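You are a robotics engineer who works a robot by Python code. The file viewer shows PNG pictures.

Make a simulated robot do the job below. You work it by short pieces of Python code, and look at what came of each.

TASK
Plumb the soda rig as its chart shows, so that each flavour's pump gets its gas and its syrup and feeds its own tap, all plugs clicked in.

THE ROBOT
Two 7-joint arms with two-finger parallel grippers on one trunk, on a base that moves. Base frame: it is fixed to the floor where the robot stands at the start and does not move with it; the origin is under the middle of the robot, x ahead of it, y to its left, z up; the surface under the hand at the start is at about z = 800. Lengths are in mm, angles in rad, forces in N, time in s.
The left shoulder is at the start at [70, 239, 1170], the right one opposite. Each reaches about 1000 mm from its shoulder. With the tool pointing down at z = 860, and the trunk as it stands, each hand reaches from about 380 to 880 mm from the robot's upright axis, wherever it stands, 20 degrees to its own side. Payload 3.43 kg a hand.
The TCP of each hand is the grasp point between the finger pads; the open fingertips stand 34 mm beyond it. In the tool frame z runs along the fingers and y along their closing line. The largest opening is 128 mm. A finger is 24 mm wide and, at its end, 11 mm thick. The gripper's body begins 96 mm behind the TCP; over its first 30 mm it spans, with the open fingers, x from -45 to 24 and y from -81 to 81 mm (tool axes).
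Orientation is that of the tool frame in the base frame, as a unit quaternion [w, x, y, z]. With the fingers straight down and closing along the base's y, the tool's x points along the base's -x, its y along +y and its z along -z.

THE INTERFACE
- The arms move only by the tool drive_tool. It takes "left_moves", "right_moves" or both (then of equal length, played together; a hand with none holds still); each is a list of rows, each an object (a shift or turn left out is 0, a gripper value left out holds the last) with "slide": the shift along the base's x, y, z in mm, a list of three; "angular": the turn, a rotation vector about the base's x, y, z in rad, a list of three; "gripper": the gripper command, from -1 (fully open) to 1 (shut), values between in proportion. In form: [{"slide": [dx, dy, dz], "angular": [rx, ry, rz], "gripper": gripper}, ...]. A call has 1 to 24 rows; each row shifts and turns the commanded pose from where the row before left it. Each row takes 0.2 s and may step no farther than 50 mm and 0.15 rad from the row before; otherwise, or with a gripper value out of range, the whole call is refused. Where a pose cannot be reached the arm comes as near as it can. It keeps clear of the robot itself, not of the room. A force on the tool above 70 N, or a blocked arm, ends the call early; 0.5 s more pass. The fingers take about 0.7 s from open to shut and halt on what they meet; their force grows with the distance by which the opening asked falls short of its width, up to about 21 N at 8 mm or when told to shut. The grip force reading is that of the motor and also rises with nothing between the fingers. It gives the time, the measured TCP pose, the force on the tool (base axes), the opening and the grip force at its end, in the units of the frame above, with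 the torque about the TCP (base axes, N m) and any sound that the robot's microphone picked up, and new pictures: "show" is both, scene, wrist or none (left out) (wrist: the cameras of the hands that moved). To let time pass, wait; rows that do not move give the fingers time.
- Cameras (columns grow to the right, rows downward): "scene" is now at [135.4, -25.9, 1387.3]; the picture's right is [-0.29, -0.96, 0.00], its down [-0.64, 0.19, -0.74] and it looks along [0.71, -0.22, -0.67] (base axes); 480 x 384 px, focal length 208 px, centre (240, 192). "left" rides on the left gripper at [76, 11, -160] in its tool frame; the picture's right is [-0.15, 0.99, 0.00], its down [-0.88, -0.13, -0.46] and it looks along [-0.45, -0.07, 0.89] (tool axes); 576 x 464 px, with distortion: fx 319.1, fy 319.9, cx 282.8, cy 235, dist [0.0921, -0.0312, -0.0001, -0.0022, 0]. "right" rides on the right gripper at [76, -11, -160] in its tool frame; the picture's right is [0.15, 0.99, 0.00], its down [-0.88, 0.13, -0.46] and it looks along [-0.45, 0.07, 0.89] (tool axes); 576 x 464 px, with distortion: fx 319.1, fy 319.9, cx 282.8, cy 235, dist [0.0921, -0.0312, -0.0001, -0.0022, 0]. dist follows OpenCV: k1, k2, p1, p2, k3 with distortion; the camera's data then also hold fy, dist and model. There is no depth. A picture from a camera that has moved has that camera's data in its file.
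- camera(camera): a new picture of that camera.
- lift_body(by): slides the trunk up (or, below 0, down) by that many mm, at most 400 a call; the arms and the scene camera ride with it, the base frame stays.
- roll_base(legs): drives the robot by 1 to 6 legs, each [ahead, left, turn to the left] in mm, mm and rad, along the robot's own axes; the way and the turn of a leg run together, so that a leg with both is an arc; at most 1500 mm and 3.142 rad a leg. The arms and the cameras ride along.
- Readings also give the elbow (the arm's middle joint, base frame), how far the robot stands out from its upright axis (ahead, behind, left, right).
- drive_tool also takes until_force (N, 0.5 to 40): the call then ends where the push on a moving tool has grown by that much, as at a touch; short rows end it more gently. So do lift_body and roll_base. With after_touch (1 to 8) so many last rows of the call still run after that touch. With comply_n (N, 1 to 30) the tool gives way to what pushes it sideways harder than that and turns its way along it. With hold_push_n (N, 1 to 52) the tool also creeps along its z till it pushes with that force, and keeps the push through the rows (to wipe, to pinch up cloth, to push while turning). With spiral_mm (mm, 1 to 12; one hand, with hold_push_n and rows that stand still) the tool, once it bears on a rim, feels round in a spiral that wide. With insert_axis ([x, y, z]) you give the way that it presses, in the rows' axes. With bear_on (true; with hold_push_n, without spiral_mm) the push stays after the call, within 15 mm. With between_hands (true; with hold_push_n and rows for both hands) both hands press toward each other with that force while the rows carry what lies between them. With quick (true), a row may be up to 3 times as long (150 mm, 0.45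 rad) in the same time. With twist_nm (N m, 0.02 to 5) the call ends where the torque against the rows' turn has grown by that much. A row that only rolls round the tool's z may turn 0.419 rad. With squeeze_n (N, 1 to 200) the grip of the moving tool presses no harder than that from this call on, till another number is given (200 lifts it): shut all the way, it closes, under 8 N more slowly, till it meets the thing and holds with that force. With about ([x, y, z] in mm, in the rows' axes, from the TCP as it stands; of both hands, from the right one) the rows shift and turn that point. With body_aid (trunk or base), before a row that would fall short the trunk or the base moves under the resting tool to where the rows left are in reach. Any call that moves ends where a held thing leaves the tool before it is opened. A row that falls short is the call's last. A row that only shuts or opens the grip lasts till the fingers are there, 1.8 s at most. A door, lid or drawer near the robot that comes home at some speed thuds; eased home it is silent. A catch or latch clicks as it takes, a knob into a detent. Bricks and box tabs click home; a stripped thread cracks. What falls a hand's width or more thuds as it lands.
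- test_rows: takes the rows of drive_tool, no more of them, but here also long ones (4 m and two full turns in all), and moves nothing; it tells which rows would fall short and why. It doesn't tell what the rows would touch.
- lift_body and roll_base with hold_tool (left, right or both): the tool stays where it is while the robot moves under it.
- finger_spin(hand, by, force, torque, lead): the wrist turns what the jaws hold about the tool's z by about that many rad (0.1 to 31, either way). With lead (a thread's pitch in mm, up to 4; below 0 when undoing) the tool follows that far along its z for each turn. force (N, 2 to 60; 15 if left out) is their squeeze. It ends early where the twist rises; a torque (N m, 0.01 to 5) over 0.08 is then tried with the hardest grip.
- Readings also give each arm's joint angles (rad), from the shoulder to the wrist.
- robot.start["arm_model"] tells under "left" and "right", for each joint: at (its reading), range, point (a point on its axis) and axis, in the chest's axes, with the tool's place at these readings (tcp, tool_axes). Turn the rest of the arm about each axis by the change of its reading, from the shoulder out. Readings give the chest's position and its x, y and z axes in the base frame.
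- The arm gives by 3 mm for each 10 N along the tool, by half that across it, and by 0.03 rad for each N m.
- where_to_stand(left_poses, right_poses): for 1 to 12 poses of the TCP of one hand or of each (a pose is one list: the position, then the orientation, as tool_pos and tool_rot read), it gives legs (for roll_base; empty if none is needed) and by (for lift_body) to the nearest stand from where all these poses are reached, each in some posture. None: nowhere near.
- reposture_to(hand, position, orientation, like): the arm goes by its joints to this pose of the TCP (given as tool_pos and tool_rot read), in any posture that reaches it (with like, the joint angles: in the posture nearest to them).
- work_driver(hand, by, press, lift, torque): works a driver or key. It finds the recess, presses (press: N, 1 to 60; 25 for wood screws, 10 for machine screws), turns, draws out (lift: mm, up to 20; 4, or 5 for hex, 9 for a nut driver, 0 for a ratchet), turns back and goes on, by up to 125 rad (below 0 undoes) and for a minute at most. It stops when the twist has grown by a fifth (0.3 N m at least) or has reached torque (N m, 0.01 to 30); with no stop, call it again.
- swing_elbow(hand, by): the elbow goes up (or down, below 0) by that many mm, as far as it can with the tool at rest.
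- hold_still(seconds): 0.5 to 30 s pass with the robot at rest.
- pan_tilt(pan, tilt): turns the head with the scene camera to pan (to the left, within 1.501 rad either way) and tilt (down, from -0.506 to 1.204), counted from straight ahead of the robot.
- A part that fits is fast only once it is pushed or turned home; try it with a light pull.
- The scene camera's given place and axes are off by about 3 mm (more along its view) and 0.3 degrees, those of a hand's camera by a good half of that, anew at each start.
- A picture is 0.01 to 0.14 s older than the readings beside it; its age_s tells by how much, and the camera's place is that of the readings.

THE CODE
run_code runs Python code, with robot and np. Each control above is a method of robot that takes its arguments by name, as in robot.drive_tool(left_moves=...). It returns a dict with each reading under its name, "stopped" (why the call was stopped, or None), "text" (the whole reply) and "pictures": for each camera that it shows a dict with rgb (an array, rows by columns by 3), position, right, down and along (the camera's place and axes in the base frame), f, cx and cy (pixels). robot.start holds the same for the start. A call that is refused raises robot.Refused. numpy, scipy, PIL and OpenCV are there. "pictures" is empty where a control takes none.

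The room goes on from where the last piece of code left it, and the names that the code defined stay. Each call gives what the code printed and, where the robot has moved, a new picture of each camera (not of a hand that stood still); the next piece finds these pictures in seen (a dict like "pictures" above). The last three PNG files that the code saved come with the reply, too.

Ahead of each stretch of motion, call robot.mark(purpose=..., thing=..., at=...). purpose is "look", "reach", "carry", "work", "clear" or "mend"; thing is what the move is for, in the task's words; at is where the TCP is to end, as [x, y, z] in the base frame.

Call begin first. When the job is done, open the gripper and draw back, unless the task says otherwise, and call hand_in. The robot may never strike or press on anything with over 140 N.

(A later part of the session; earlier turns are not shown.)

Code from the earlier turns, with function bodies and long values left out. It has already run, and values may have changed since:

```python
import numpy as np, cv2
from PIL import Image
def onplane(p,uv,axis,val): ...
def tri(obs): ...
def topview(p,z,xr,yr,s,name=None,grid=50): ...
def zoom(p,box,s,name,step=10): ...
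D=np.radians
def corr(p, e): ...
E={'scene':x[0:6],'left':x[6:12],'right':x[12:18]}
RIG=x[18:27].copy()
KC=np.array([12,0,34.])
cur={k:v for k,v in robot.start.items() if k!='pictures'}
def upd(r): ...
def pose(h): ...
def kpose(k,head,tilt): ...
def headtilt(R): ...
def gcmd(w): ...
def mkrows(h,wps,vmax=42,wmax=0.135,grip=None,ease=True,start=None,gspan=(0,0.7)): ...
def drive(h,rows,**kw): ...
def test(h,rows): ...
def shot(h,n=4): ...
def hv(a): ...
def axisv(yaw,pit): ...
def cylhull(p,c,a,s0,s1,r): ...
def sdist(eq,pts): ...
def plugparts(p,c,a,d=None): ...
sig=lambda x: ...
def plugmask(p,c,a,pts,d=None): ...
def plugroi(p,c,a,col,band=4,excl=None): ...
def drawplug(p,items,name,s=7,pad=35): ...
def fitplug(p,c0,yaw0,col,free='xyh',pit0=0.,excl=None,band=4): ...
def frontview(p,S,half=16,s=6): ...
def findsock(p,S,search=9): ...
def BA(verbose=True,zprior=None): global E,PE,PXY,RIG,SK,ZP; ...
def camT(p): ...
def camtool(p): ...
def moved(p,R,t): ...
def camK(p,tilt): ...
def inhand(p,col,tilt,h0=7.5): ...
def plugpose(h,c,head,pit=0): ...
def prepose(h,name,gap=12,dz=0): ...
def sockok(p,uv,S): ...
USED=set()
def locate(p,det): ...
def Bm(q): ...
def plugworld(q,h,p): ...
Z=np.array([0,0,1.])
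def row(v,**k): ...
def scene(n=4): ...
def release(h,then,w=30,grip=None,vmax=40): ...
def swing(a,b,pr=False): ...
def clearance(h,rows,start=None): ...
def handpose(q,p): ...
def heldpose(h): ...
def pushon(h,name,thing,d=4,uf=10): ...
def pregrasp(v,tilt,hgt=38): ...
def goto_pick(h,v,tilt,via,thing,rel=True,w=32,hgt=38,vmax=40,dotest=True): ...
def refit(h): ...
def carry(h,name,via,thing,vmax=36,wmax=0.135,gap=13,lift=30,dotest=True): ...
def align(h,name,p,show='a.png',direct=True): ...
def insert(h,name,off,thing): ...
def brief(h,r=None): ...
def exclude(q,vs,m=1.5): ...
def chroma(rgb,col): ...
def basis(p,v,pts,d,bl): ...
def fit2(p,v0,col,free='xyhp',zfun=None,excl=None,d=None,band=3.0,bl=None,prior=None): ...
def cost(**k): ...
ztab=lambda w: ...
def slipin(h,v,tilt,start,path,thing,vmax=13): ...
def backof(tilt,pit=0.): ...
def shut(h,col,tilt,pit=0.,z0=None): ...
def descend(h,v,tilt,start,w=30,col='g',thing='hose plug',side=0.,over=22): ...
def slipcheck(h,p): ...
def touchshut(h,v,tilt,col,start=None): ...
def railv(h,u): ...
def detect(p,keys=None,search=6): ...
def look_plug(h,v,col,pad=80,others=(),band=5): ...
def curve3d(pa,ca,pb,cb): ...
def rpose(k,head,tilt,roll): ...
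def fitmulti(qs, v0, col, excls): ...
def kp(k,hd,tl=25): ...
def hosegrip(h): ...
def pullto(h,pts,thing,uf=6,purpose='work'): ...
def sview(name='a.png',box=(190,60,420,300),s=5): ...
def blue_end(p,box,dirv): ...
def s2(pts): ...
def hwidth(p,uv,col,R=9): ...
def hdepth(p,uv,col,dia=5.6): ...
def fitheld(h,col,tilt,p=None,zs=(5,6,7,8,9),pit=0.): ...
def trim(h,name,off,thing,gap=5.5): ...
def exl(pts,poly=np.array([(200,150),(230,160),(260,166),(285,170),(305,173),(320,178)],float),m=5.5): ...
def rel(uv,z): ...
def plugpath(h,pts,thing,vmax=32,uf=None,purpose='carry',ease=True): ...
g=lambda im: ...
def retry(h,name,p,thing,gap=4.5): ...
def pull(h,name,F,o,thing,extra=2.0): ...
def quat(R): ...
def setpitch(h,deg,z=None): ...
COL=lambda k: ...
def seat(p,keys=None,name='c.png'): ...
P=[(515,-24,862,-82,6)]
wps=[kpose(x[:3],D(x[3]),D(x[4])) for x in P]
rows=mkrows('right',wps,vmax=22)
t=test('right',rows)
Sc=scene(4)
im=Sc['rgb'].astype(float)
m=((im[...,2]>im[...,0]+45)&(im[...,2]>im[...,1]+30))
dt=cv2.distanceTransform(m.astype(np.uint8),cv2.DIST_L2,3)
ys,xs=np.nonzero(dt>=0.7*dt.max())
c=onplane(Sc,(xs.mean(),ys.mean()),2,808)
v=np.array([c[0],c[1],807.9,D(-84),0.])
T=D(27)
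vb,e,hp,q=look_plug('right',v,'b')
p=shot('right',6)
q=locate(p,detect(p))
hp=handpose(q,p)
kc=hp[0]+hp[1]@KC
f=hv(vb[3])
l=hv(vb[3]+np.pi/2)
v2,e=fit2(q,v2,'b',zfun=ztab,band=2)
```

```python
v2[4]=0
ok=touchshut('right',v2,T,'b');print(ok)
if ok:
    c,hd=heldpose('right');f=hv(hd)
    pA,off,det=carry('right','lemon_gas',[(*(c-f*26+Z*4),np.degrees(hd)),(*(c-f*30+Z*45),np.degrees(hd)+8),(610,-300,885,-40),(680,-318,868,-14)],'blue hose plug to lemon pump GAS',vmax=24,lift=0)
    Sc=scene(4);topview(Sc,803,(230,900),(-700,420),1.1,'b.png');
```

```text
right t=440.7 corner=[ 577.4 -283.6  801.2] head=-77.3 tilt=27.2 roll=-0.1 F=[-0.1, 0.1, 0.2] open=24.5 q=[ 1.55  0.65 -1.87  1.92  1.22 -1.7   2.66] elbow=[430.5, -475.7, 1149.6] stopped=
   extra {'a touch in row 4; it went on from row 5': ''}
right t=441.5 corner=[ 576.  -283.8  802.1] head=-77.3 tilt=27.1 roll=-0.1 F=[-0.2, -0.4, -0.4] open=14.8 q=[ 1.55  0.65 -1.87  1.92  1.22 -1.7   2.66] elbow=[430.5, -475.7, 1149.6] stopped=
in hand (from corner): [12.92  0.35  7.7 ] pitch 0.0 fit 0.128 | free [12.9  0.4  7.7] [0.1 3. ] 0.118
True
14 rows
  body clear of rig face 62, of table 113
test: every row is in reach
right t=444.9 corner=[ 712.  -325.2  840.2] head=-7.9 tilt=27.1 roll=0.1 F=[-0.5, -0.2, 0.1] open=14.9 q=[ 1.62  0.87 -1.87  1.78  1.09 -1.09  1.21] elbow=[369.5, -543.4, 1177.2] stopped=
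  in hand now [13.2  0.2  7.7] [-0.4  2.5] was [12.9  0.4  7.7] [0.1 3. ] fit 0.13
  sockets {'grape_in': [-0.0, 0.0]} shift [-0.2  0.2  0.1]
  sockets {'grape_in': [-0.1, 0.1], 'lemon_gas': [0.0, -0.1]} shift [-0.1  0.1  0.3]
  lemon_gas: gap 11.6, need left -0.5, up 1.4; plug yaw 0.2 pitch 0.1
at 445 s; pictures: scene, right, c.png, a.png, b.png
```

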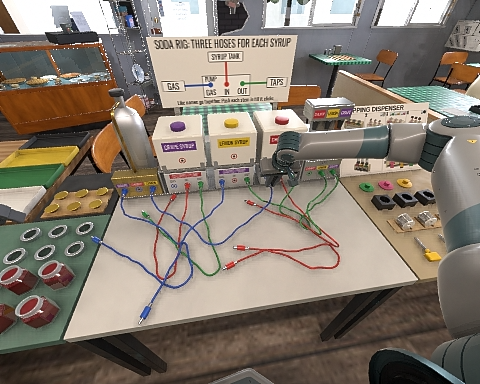

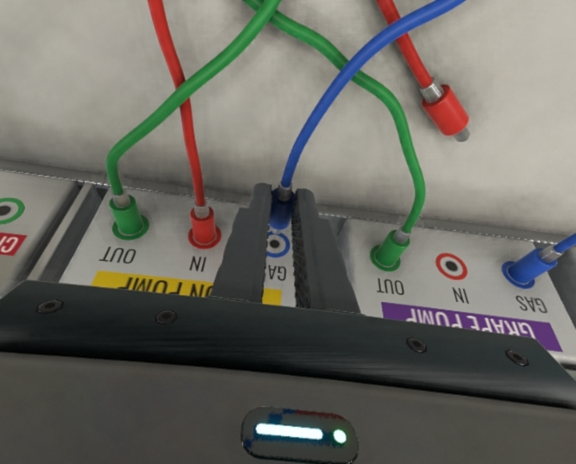

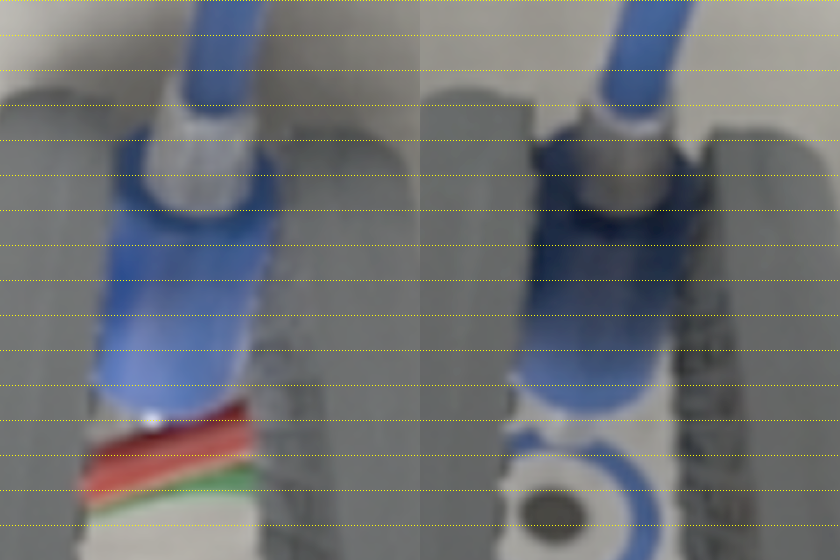

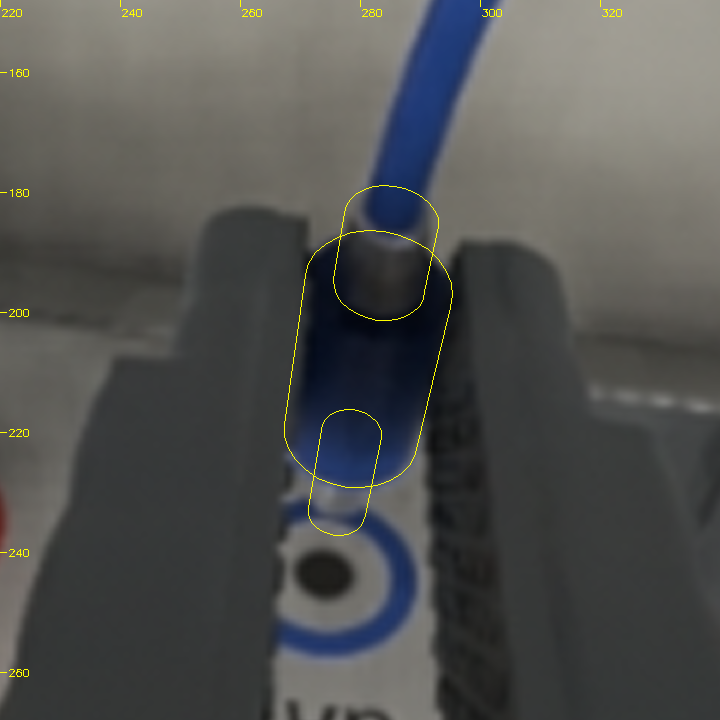

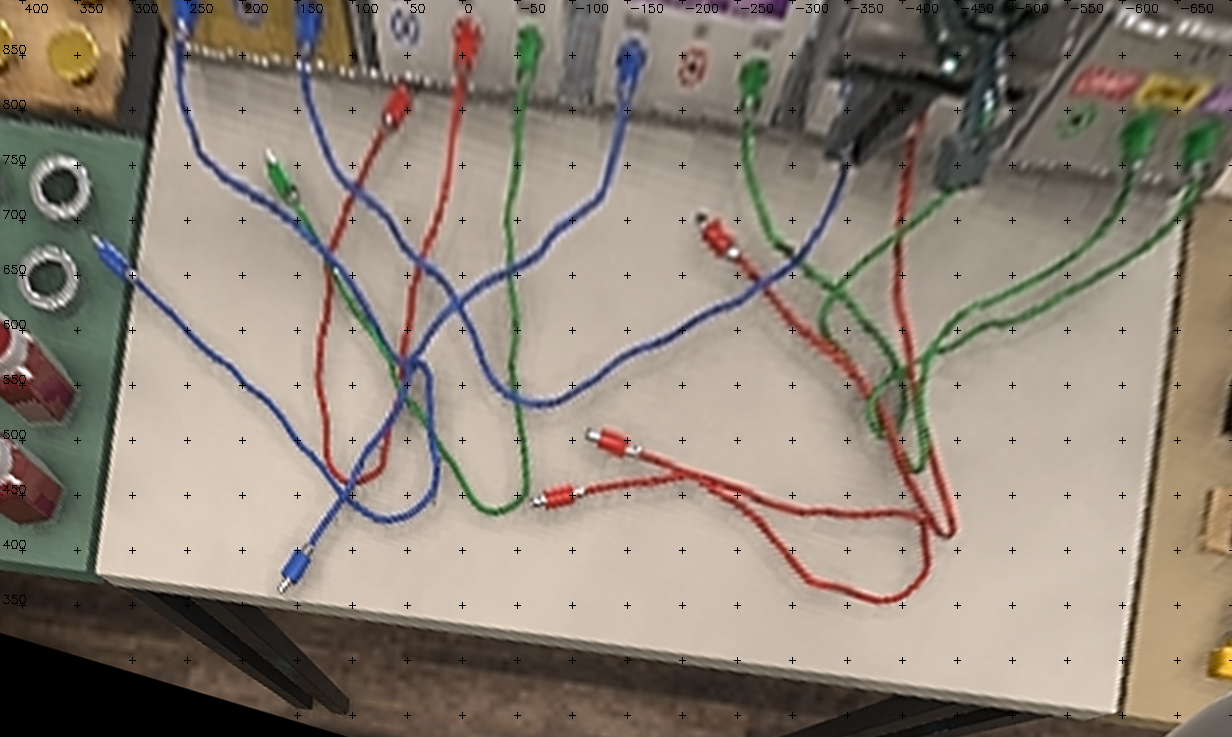

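```python
def insert(h,name,off,thing):
    n=hv(RIG[2]);V=hv(RIG[2]+np.pi/2);p0=pose(h)[0]
    robot.mark(purpose='work',thing=thing,at=[float(x) for x in p0+n*(off[0]+15.7)+V*off[1]+Z*off[2]])
    lat=V*off[1]+Z*off[2];d1=max(off[0]-4,0);rest=off[0]-d1+16+7.5;k=int(np.ceil(rest/3.6))
    k1=max(2,int(np.ceil(np.hypot(d1,np.linalg.norm(lat))/4.9)))
    rows=[row((n*d1+lat)/k1)]*k1+[row(n*rest/k)]*k
    r=drive(h,rows,until_force=20);heard=r.get('heard')
    p=shot(h);o,_,_=align(h,name,p);F=-np.array(cur[h+'_ft_force'])@n
    print('  heard',heard,'push',round(F,1))
    if not(heard and 'snap' in heard and o[0]<-12.3): print('NOT SEATED?');return False
    return pull(h,name,F,o,thing,extra=2.5)
off[2]+=0.4
off=trim('right','lemon_gas',off,'blue hose plug to lemon pump GAS');off[2]+=0.4
if np.hypot(off[1],off[2])<2.5: print(insert('right','lemon_gas',off,'blue plug into lemon pump GAS'),USED)
```

```text
right t=446.1 corner=[ 718.  -327.8  841.8] head=-7.9 tilt=27.1 roll=0.1 F=[-0.4, 0.7, -0.3] open=14.9 q=[ 1.64  0.86 -1.9   1.76  1.11 -1.08  1.2 ] elbow=[374.9, -544.0, 1180.5] stopped=
  sockets {'grape_in': [-0.1, -0.0], 'lemon_gas': [0.2, 0.0]} shift [0.6 0.2 0.9]
  lemon_gas: gap 6.2, need left 1.5, up 0.1; plug yaw 0.1 pitch 0.2
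right t=449.4 corner=[ 739.1 -328.6  842.3] head=-8.2 tilt=25.9 roll=-0.2 F=[-6.2, -1.2, 1.5] open=14.8 q=[ 1.63  0.82 -1.88  1.66  1.17 -1.08  1.13] elbow=[387.3, -527.1, 1180.3] stopped=stopped in row 10 (right hand): the force on the tool changed by as much as was asked; the
   extra {'heard': 'snap'}
  sockets {'grape_in': [0.0, -0.0]} shift [ 0.2 -0.6 -0.1]
  lemon_gas: gap -14.8, need left 0.1, up -0.1; plug yaw -0.1 pitch -1.2
  heard snap push 6.0
right t=450.4 corner=[ 738.7 -328.1  842.4] head=-7.5 tilt=27.1 roll=0.0 F=[5.5, -2.4, -1.2] open=14.8 q=[ 1.63  0.83 -1.87  1.68  1.13 -1.07  1.15] elbow=[381.2, -533.5, 1176.8] stopped=
  sockets {'grape_in': [0.0, -0.1]} shift [ 0.5 -1.1 -0.3]
  lemon_gas: gap -14.7, need left 0.1, up -0.9; plug yaw 0.3 pitch 0.2
  pull 5.8 N, moved out 0.1 heard None force stop False
True {'grape_gas', 'cherry_in', 'tap_lemon', 'lemon_gas', 'cherry_out', 'lemon_out', 'lemon_in', 'grape_out', 'gas_grape', 'tap_grape', 'gas_lemon'}
at 450 s; pictures: scene, right, a.png
```

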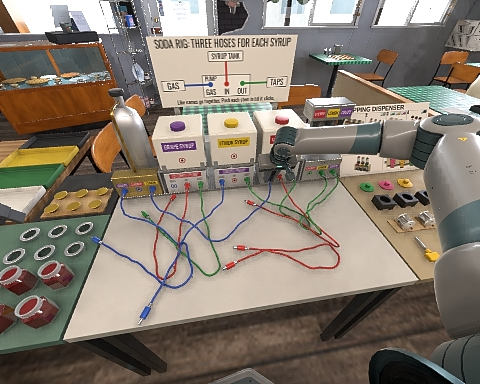

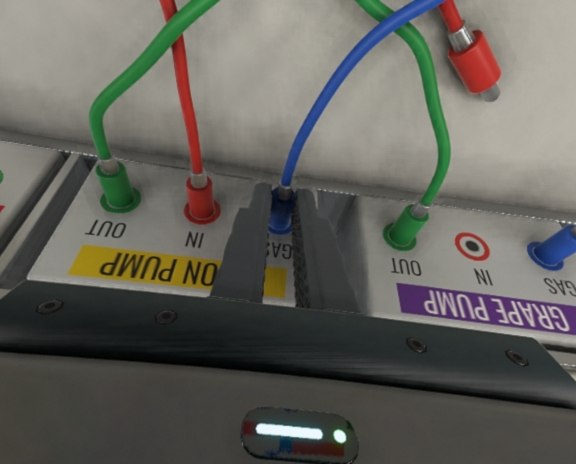

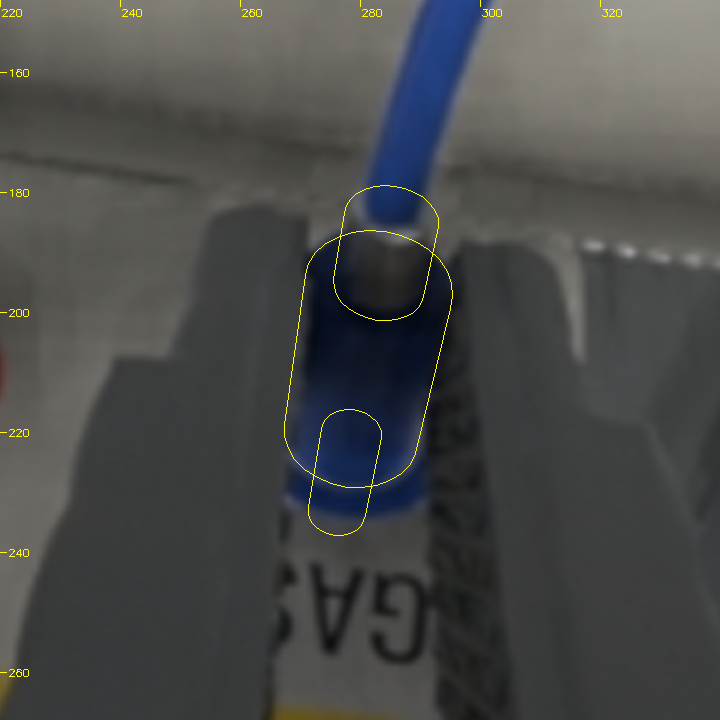

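```python
Sc=scene(6);topview(Sc,807,(380,760),(-460,-20),2.6,'c.png')
v=np.array([495,-134,807.9,D(72),0.]);T=D(30)
r=goto_pick('right',v,T,[(620,-290,915,10,28),(520,-190,890,55,30)],'red hose plug for the grape syrup tank',rel=True,w=30,hgt=40,vmax=42)
vb,e,hp,q=look_plug('right',v,'r')
```

```text
14 rows
  body clear of rig face 38, of table 147
test: every row is in reach
right t=451.8 corner=[ 738.4 -327.9  842.5] head=-7.8 tilt=27.0 roll=-0.0 F=[0.6, -0.4, 0.0] open=32.5 q=[ 1.63  0.83 -1.87  1.68  1.13 -1.07  1.15] elbow=[383.4, -531.5, 1178.4] stopped=
right t=455.4 corner=[ 484.6 -145.8  839.9] head=72.3 tilt=30.1 roll=0.4 F=[0.3, 0.0, -0.5] open=30.6 q=[ 1.65  0.96 -1.94  2.29  1.35 -0.78  0.1 ] elbow=[339.6, -572.1, 1169.8] stopped=
  sockets {} shift [0. 0. 0.]
  plug [ 495.8 -136.   808.5] heading, pitch [68.9  2.9] fit 0.065
at 455 s; pictures: scene, right, c.png, b.png
```

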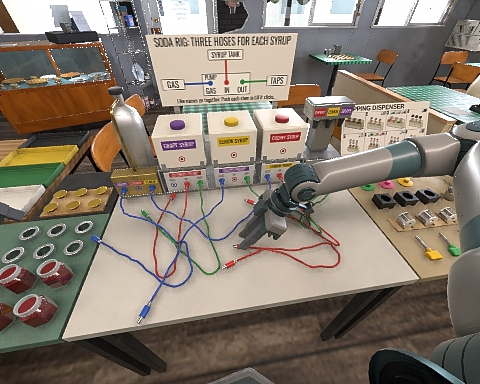

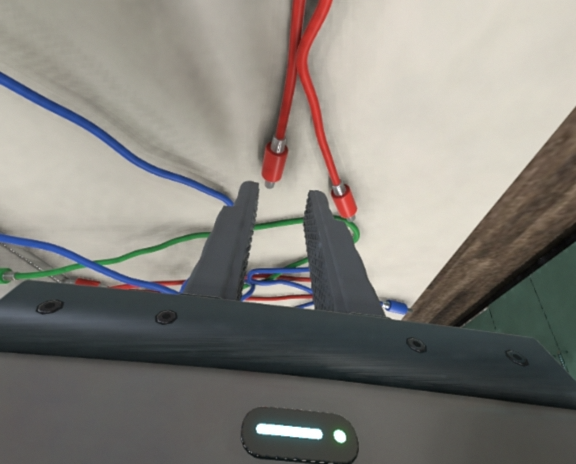

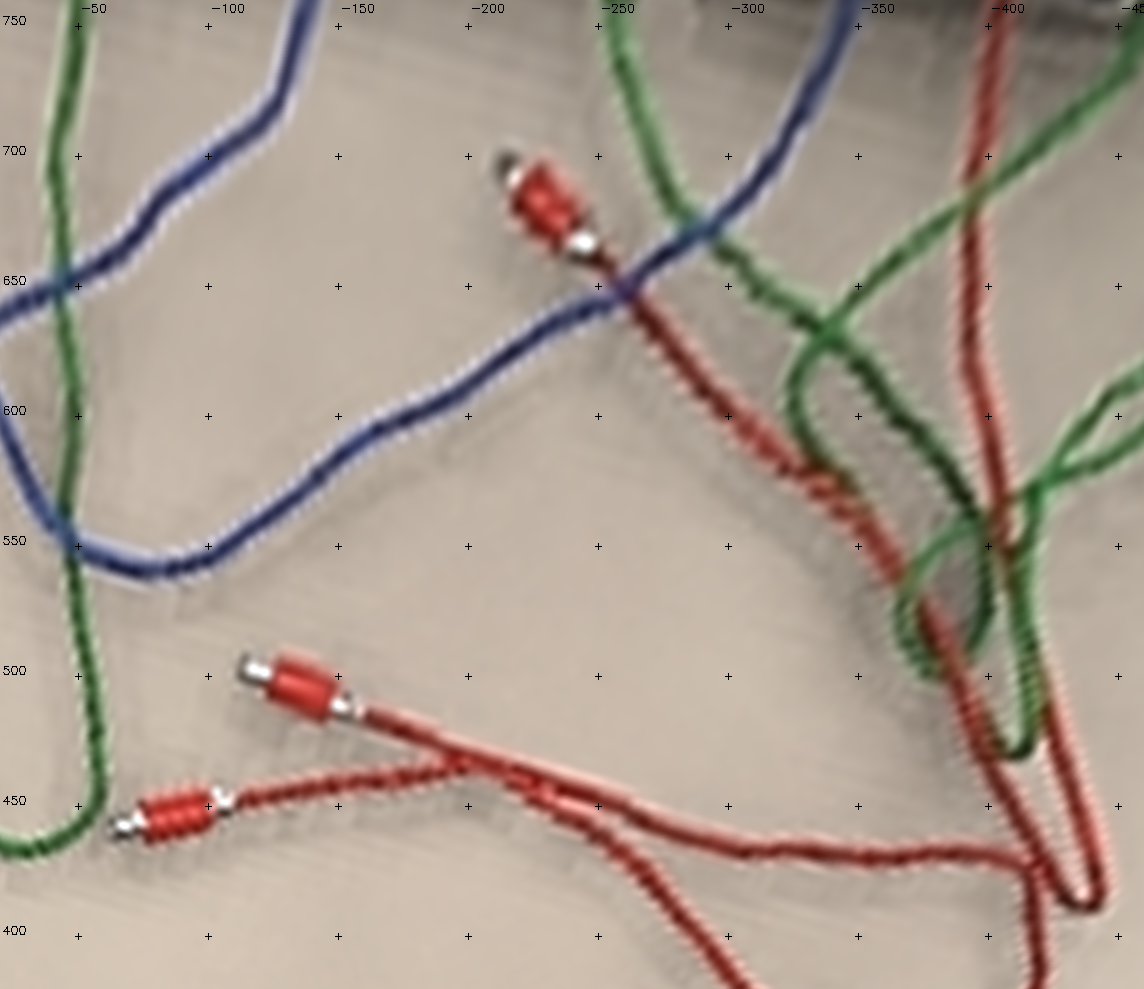

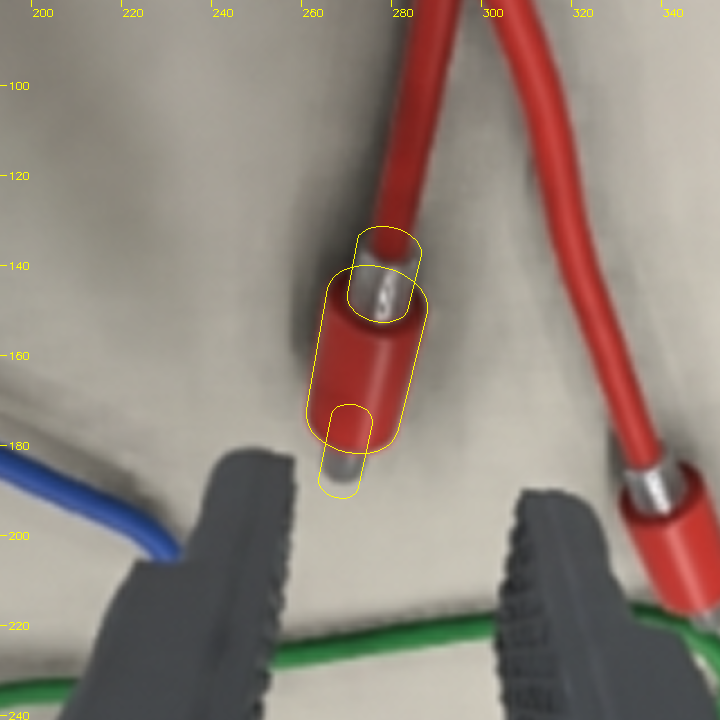

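```python
vb[4]=0
ok=descend('right',vb,T,hp,w=24,col='r',thing='red hose plug for the grape syrup tank');print(ok)
if ok:
    Image.open('a.png').save('d.png')
    pA,off,det=carry('right','tank_grape',[(560,-90,900,50),(670,-20,975,15),(735,2,972,-4)],'red hose plug to the grape syrup tank',vmax=30,lift=40,gap=16)
    Sc=scene(4);topview(Sc,803,(230,900),(-700,420),1.1,'b.png');
```

```text
body clear of rig face 221, of table 110
right t=456.6 corner=[ 493.  -149.5  803.7] head=68.8 tilt=30.0 roll=-0.1 F=[-0.7, -0.3, -0.3] open=23.8 q=[ 1.56  0.96 -1.95  2.26  1.2  -0.76  0.2 ] elbow=[340.9, -569.3, 1148.5] stopped=
right t=458.1 corner=[ 493.9 -149.6  799.5] head=68.8 tilt=30.0 roll=-0.1 F=[0.1, -0.2, 0.2] open=23.8 q=[ 1.55  0.95 -1.95  2.26  1.2  -0.76  0.2 ] elbow=[342.2, -567.4, 1145.8] stopped=stopped in row 5 (right hand): the force on the tool changed by as much as was asked; the 
right t=458.7 corner=[ 493.3 -150.   799.6] head=69.0 tilt=29.9 roll=-0.0 F=[-0.4, 0.3, 0.3] open=14.7 q=[ 1.55  0.96 -1.95  2.26  1.2  -0.76  0.2 ] elbow=[342.2, -567.4, 1145.8] stopped=
in hand (from corner): [11.33  0.52  7.7 ] pitch 0.0 fit 0.085 | free [11.4  0.7  7.7] [0.9 2. ] 0.071
True
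15 rows
  body clear of rig face 71, of table 119
test: every row is in reach
right t=462.3 corner=[756.3   2.6 956.7] head=-8.1 tilt=30.1 roll=-0.1 F=[0.9, 0.3, -0.8] open=14.7 q=[ 1.74  0.19 -1.74  1.47  1.22 -1.38  1.48] elbow=[490.9, -290.6, 1231.0] stopped=
  in hand now [11.3  0.4  7.7] [-0.4  2.7] was [11.4  0.7  7.7] [0.9 2. ] fit 0.17
  sockets {'cherry_gas': [0.1, 0.0], 'grape_in': [0.1, -0.1], 'gas_cherry': [-0.1, -0.0]} shift [ 0.7 -0.8  0.9]
  tank_grape: gap 15.5, need left -2.6, up -0.0; plug yaw -0.2 pitch 0.2
at 464 s; pictures: scene, right, c.png, a.png, b.png
```

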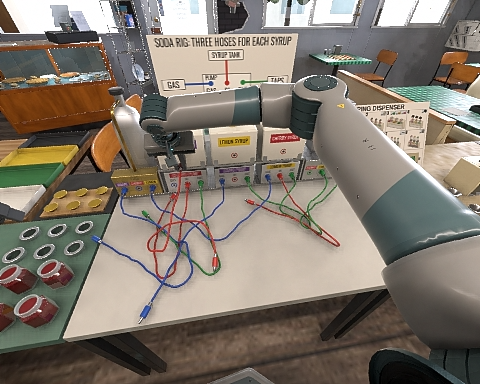

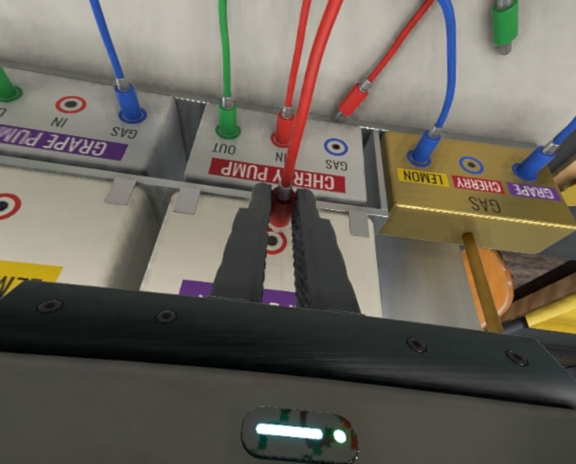

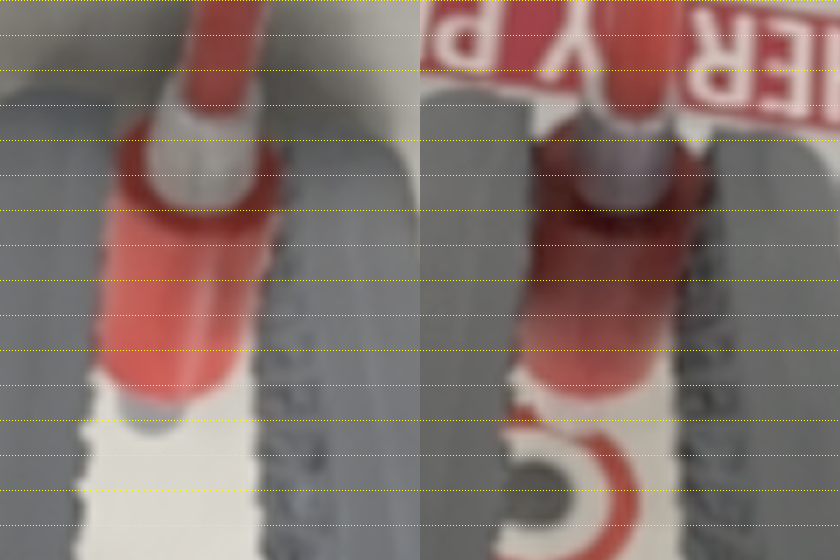

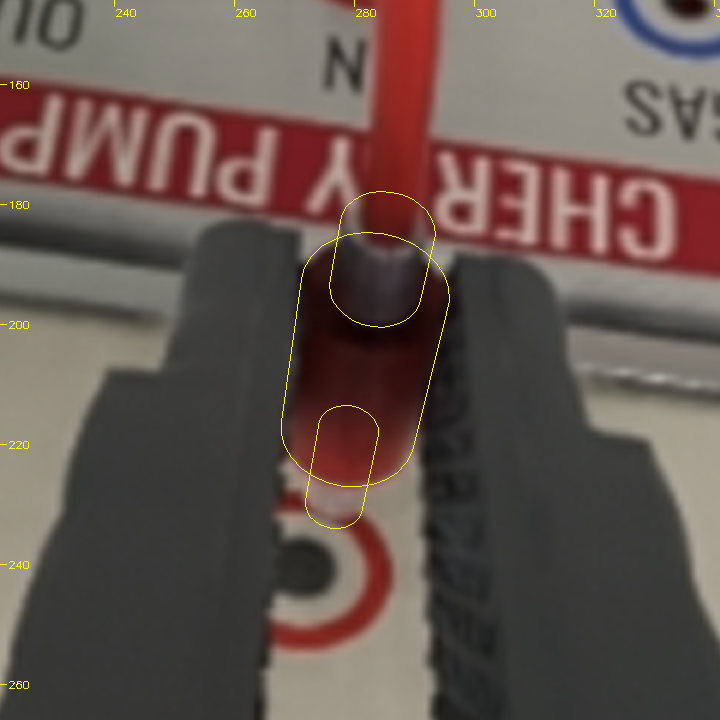

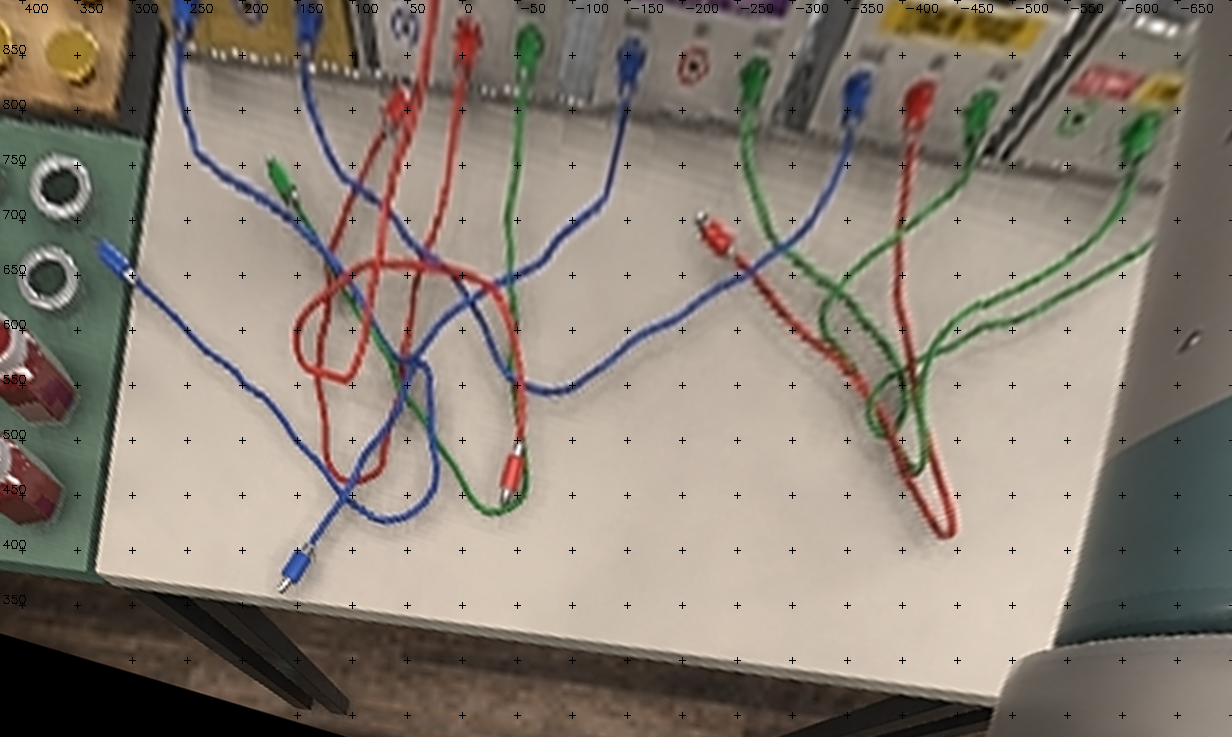

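```python
off=trim('right','tank_grape',off,'red hose plug to the grape syrup tank',gap=6.5)
if np.hypot(off[1],off[2])<2.5: print(insert('right','tank_grape',off,'red plug into the grape syrup tank'),USED)
Sc=scene(6);topview(Sc,807,(340,800),(-260,300),2.1,'b.png');
```

```text
right t=465.1 corner=[763.9  -0.4 957.3] head=-8.0 tilt=30.1 roll=-0.1 F=[0.2, 0.0, -0.7] open=14.7 q=[ 1.74  0.19 -1.74  1.44  1.22 -1.38  1.45] elbow=[491.1, -291.0, 1230.6] stopped=
  sockets {'cherry_gas': [0.1, 0.0], 'grape_in': [0.0, 0.0], 'gas_cherry': [-0.0, 0.0]} shift [0.6 0.7 0.4]
  tank_grape: gap 7.2, need left -0.0, up -0.5; plug yaw -0.2 pitch 0.1
right t=467.5 corner=[784.3  -3.3 956.8] head=-8.0 tilt=28.8 roll=-0.4 F=[-19.6, -0.1, 1.6] open=14.7 q=[ 1.72  0.17 -1.72  1.32  1.25 -1.36  1.35] elbow=[493.7, -274.5, 1221.2] stopped=
   extra {'heard': 'snap'}
  sockets {'cherry_gas': [0.1, 0.0], 'grape_in': [0.0, -0.1], 'gas_cherry': [-0.1, 0.1]} shift [0.5 0.5 0.9]
  tank_grape: gap -14.5, need left -0.1, up 0.5; plug yaw -0.1 pitch -1.2
  heard snap push 19.4
right t=469.4 corner=[784.9  -4.8 955.5] head=-8.0 tilt=30.3 roll=-0.1 F=[10.1, 1.4, -1.2] open=14.7 q=[ 1.74  0.18 -1.74  1.38  1.23 -1.34  1.4 ] elbow=[493.9, -285.6, 1227.6] stopped=
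  sockets {'cherry_gas': [0.1, 0.0], 'grape_in': [0.1, 0.0], 'gas_cherry': [-0.1, -0.1]} shift [ 1.4 -0.3  1.2]
  tank_grape: gap -14.4, need left -0.2, up 0.3; plug yaw 0.0 pitch 0.3
  pull 9.8 N, moved out 0.1 heard None force stop False
True {'grape_gas', 'tank_grape', 'cherry_in', 'tap_lemon', 'lemon_gas', 'cherry_out', 'lemon_out', 'lemon_in', 'grape_out', 'gas_grape', 'tap_grape', 'gas_lemon'}
at 469 s; pictures: scene, right, a.png, b.png
```

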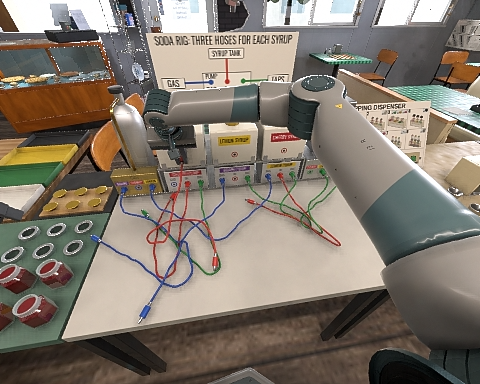

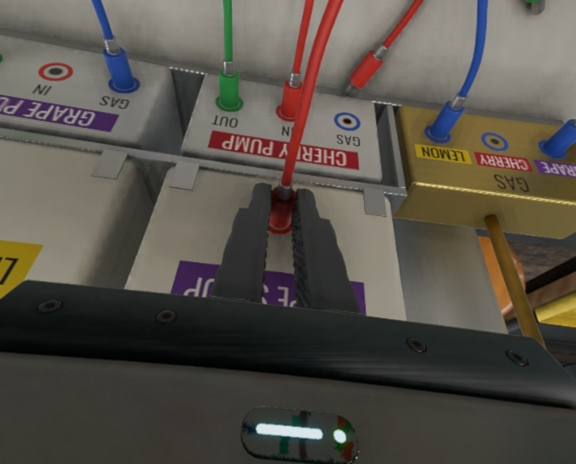

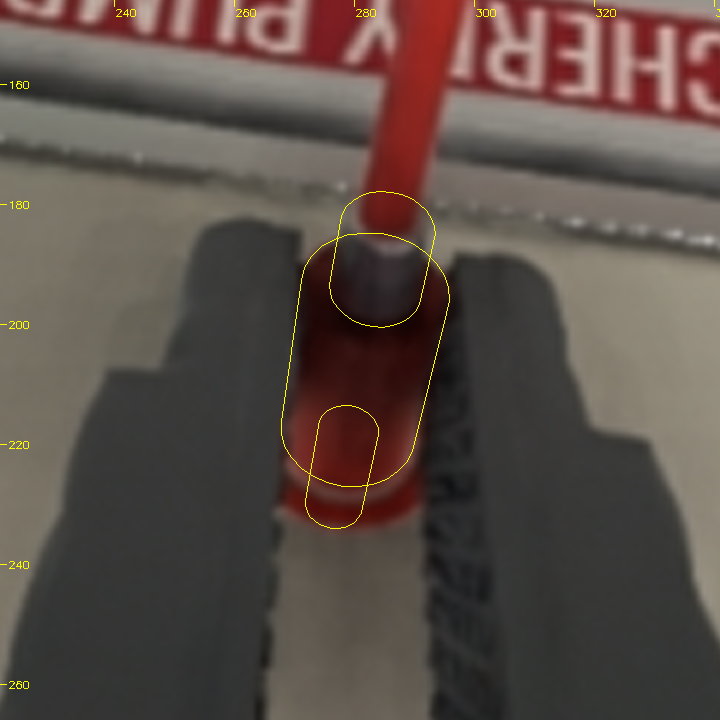

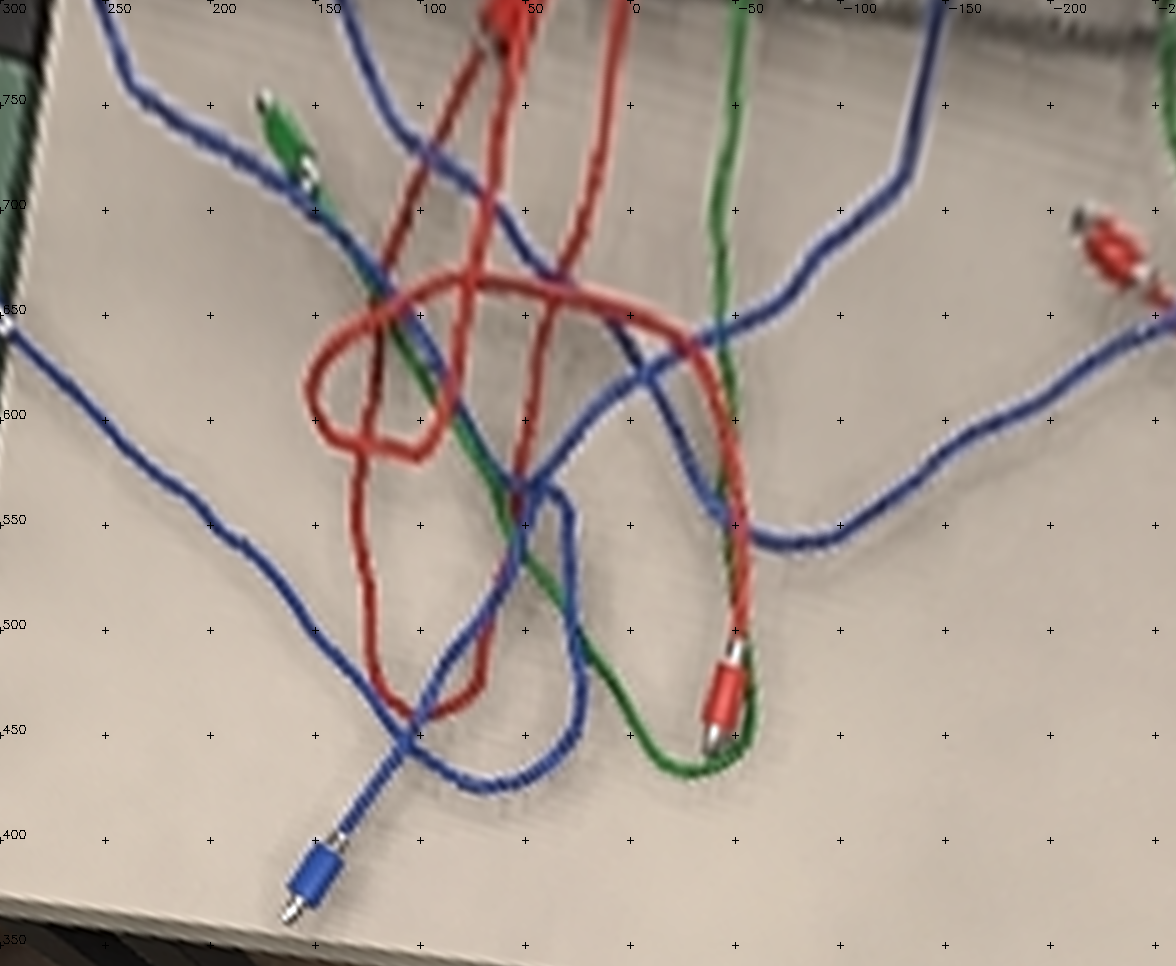

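```python
tp=kpose((540,-70,960),D(-10),D(4))
p0,R0=pose('right')
rows=release('right',[kpose((670,-40,1030),D(-9),D(22)),tp],w=32,grip=34)
clearance('right',rows[1:]);t=test('right',rows[1:]);assert 'every row is in reach' in t['text']
robot.mark(purpose='clear',thing='red plug in the grape syrup tank',at=[float(x) for x in p0+[-12,2,33]])
drive('right',rows[:1])
robot.mark(purpose='reach',thing='red hose plug for grape pump IN',at=[float(x) for x in tp[0]])
drive('right',rows[1:])
H12=shot('right',8);zoom(H12,(220,0,420,150),6,'a.png',20)
Sc=scene(6);zoom(Sc,(130,180,250,290),9,'b.png',10);
```

```text
body clear of rig face 45, of table 279
test: every row is in reach
right t=471.2 corner=[785.1  -3.9 956.7] head=-7.7 tilt=30.3 roll=-0.0 F=[0.2, -0.6, 0.2] open=31.9 q=[ 1.74  0.18 -1.74  1.37  1.23 -1.34  1.39] elbow=[495.7, -285.4, 1227.0] stopped=
right t=473.5 corner=[535.8 -71.1 959.6] head=-10.2 tilt=3.7 roll=-0.0 F=[-0.8, -0.7, 0.4] open=32.9 q=[ 1.74  0.46 -1.62  1.95  1.66 -1.54  1.66] elbow=[466.2, -403.2, 1240.5] stopped=
at 474 s; pictures: scene, right, a.png, b.png
```

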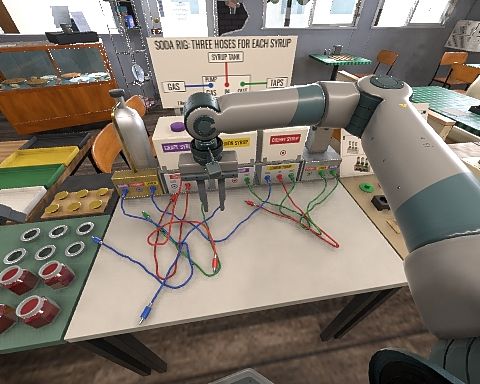

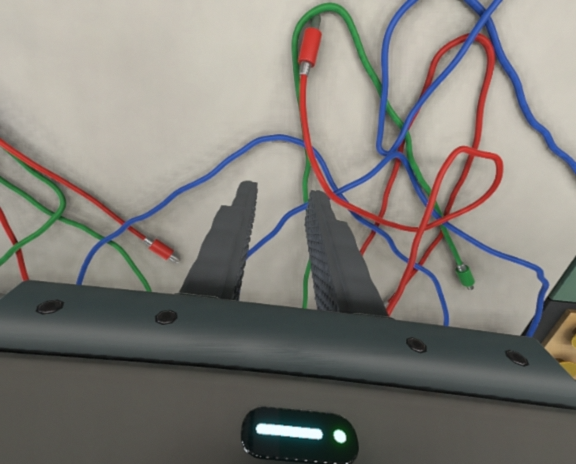

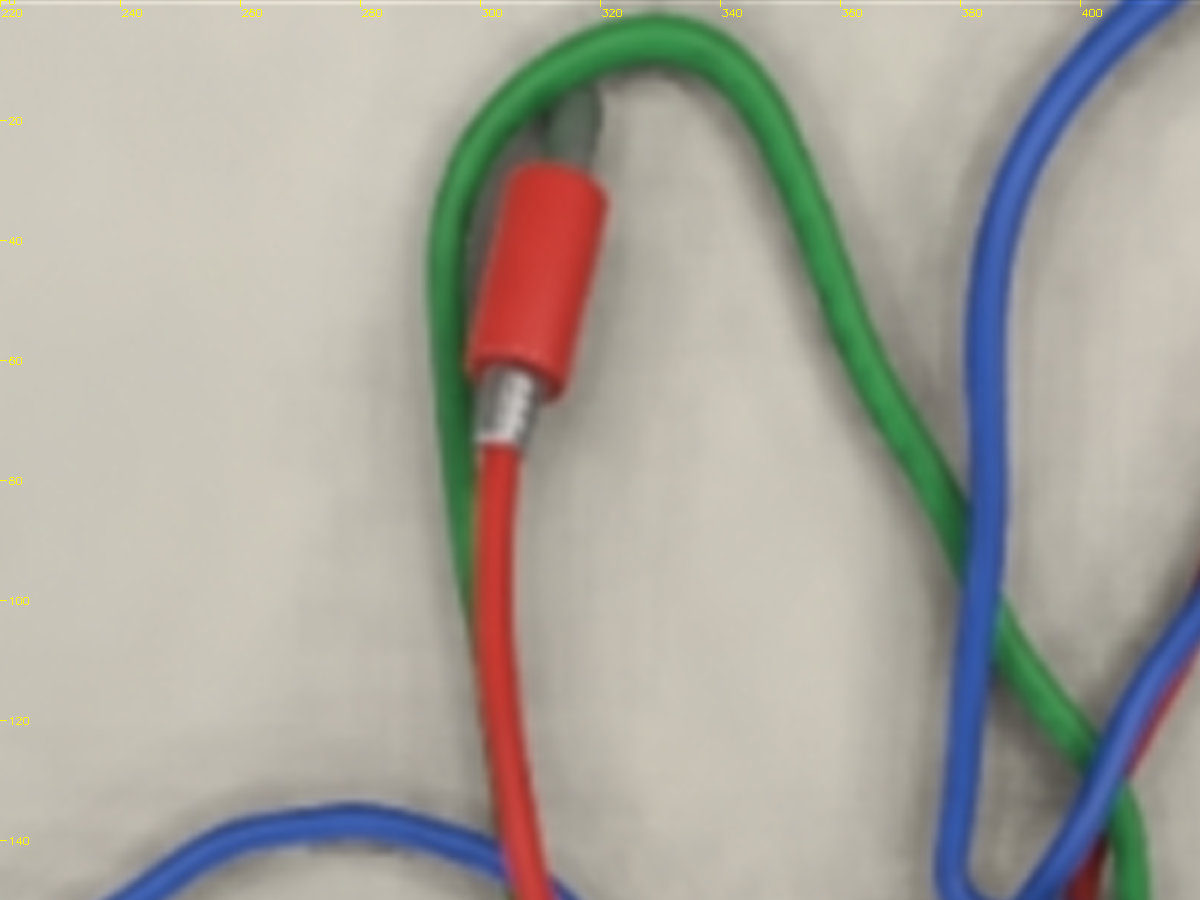

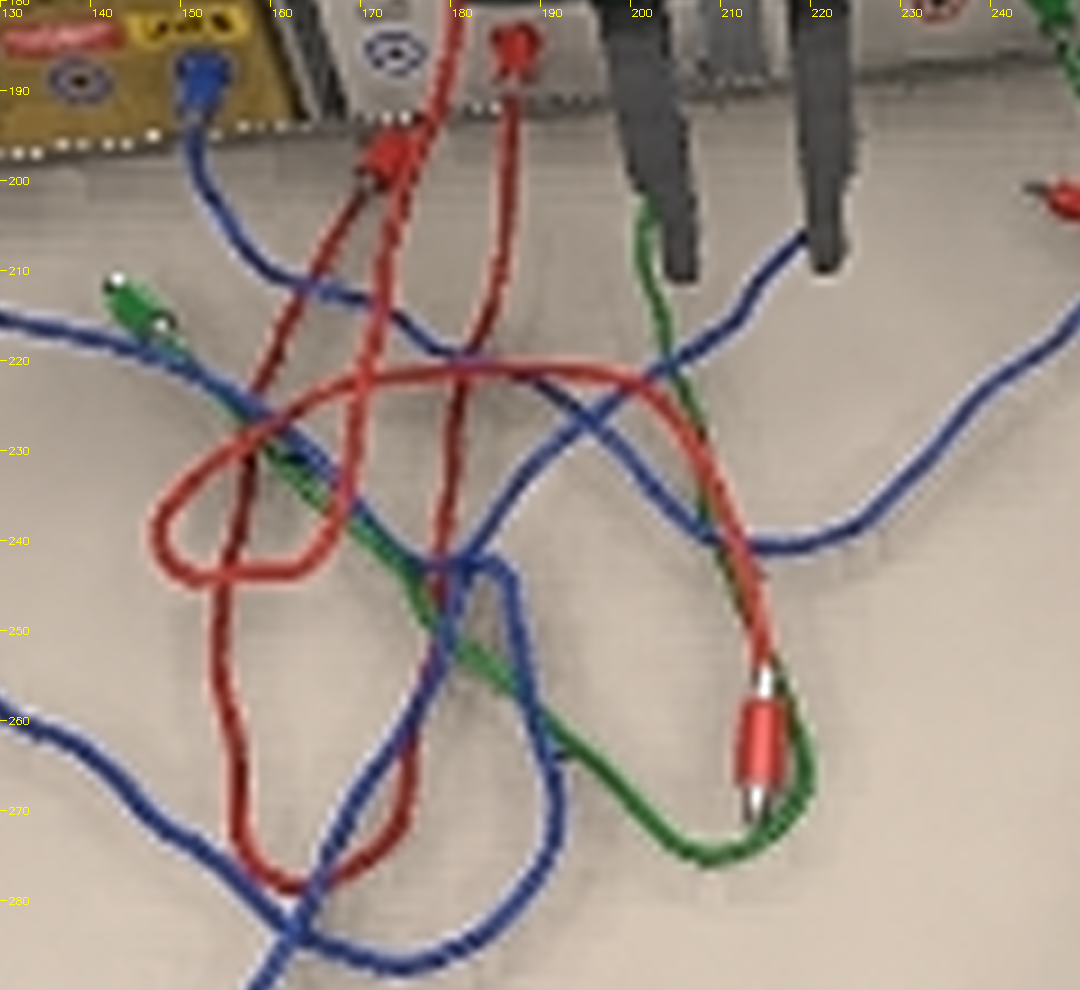

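```python
q12=corr(H12,E['right'])
for nm,a,b in(('centre',(309.5,46.5),(214.4,262.5)),('ferrule end',(303.2,74),(214.9,253.5)),('tip',(315.5,15),(214,271.5))):
    print(nm,tri([(q12,a),(Sc,b)]))
u,e=fit2(q12,[*onplane(q12,(309.5,46.5),2,815),D(166),D(-20)],'r',free='xyhp');u,e=fit2(q12,u,'r',free='xyzhp');print(u[:3].round(1),np.degrees(u[3:]).round(1),e)
for uv in[(303,90),(303.5,105),(305.5,125),(309,145),(318,172)]:
    print(uv,[onplane(q12,uv,2,z).round(0)[:2] for z in(825,840,855)],hdepth(q12,uv,'r').round(0))
```

```text
centre (array([463.84150991, -44.92862435, 814.16916516]), [array([0.9, 0.1]), array([ 0.3, -0. ])])
ferrule end (array([483.56360753, -51.41713727, 829.68882944]), [array([0.6, 0.1]), array([ 0.2, -0. ])])
tip (array([441.46912888, -38.92491212, 804.30717482]), [array([1.4, 0.2]), array([ 0.4, -0. ])])
[464.7 -46.  818.3] [165.  -20.9] 0.0548704839778721
(303, 90) [array([497., -52.]), array([495., -53.]), array([493., -53.])] [491. -54. 872.]
(303.5, 105) [array([509., -51.]), array([507., -52.]), array([505., -53.])] [505. -54. 854.]
(305.5, 125) [array([527., -49.]), array([524., -50.]), array([521., -51.])] [520. -52. 861.]
(309, 145) [array([547., -46.]), array([543., -47.]), array([538., -48.])] [532. -50. 879.]
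(318, 172) [array([575., -36.]), array([570., -37.]), array([564., -39.])] [528. -48. 956.]
at 474 s; pictures: none, as the robot has not moved
```

```python
tp=kpose((504,-52,826),D(1),D(2))
rows=mkrows('right',[(tp[0]+Z*60,tp[1]),tp],vmax=28,grip=24,gspan=(0,0.5))
robot.mark(purpose='reach',thing='red hose behind its plug',at=[float(x) for x in tp[0]])
drive('right',rows);drive('right',[{'gripper':1}]);print(cur['right_opening'])
if 4<cur['right_opening']<6.5:
    P=[(512,-56,856,10,0),(515,-95,850,58,-4),(503,-140,826,102,-8),(502,-146,812,106,-8)]
    wps=[kpose(x[:3],D(x[3]),D(x[4])) for x in P];rows=mkrows('right',wps,vmax=24);t=test('right',rows);assert 'every row is in reach' in t['text']
    robot.mark(purpose='carry',thing='red hose end turned onto the bare table',at=[float(x) for x in wps[-1][0]]);drive('right',rows)
Sc=scene(6);topview(Sc,807,(340,800),(-300,260),2.1,'b.png');
```

```text
right t=475.5 corner=[503.4 -50.9 829.4] head=0.9 tilt=1.7 roll=-0.4 F=[0.3, 0.5, -0.3] open=24.5 q=[ 1.55  0.42 -1.74  1.99  1.45 -1.42  1.57] elbow=[477.1, -383.8, 1152.7] stopped=
right t=476.1 corner=[503.  -50.7 829.6] head=0.9 tilt=1.7 roll=-0.4 F=[0.2, 0.5, -1.0] open=5.5 q=[ 1.55  0.42 -1.74  1.99  1.45 -1.42  1.57] elbow=[477.1, -383.8, 1152.7] stopped=
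5.5
test: every row is in reach
right t=480.0 corner=[ 502.6 -145.8  809.7] head=105.9 tilt=-7.9 roll=0.5 F=[-0.1, 0.0, 0.4] open=5.5 q=[ 1.58  0.52 -1.85  2.08  1.4  -1.46 -0.27] elbow=[455.5, -422.8, 1162.2] stopped=
at 480 s; pictures: scene, right, b.png
```

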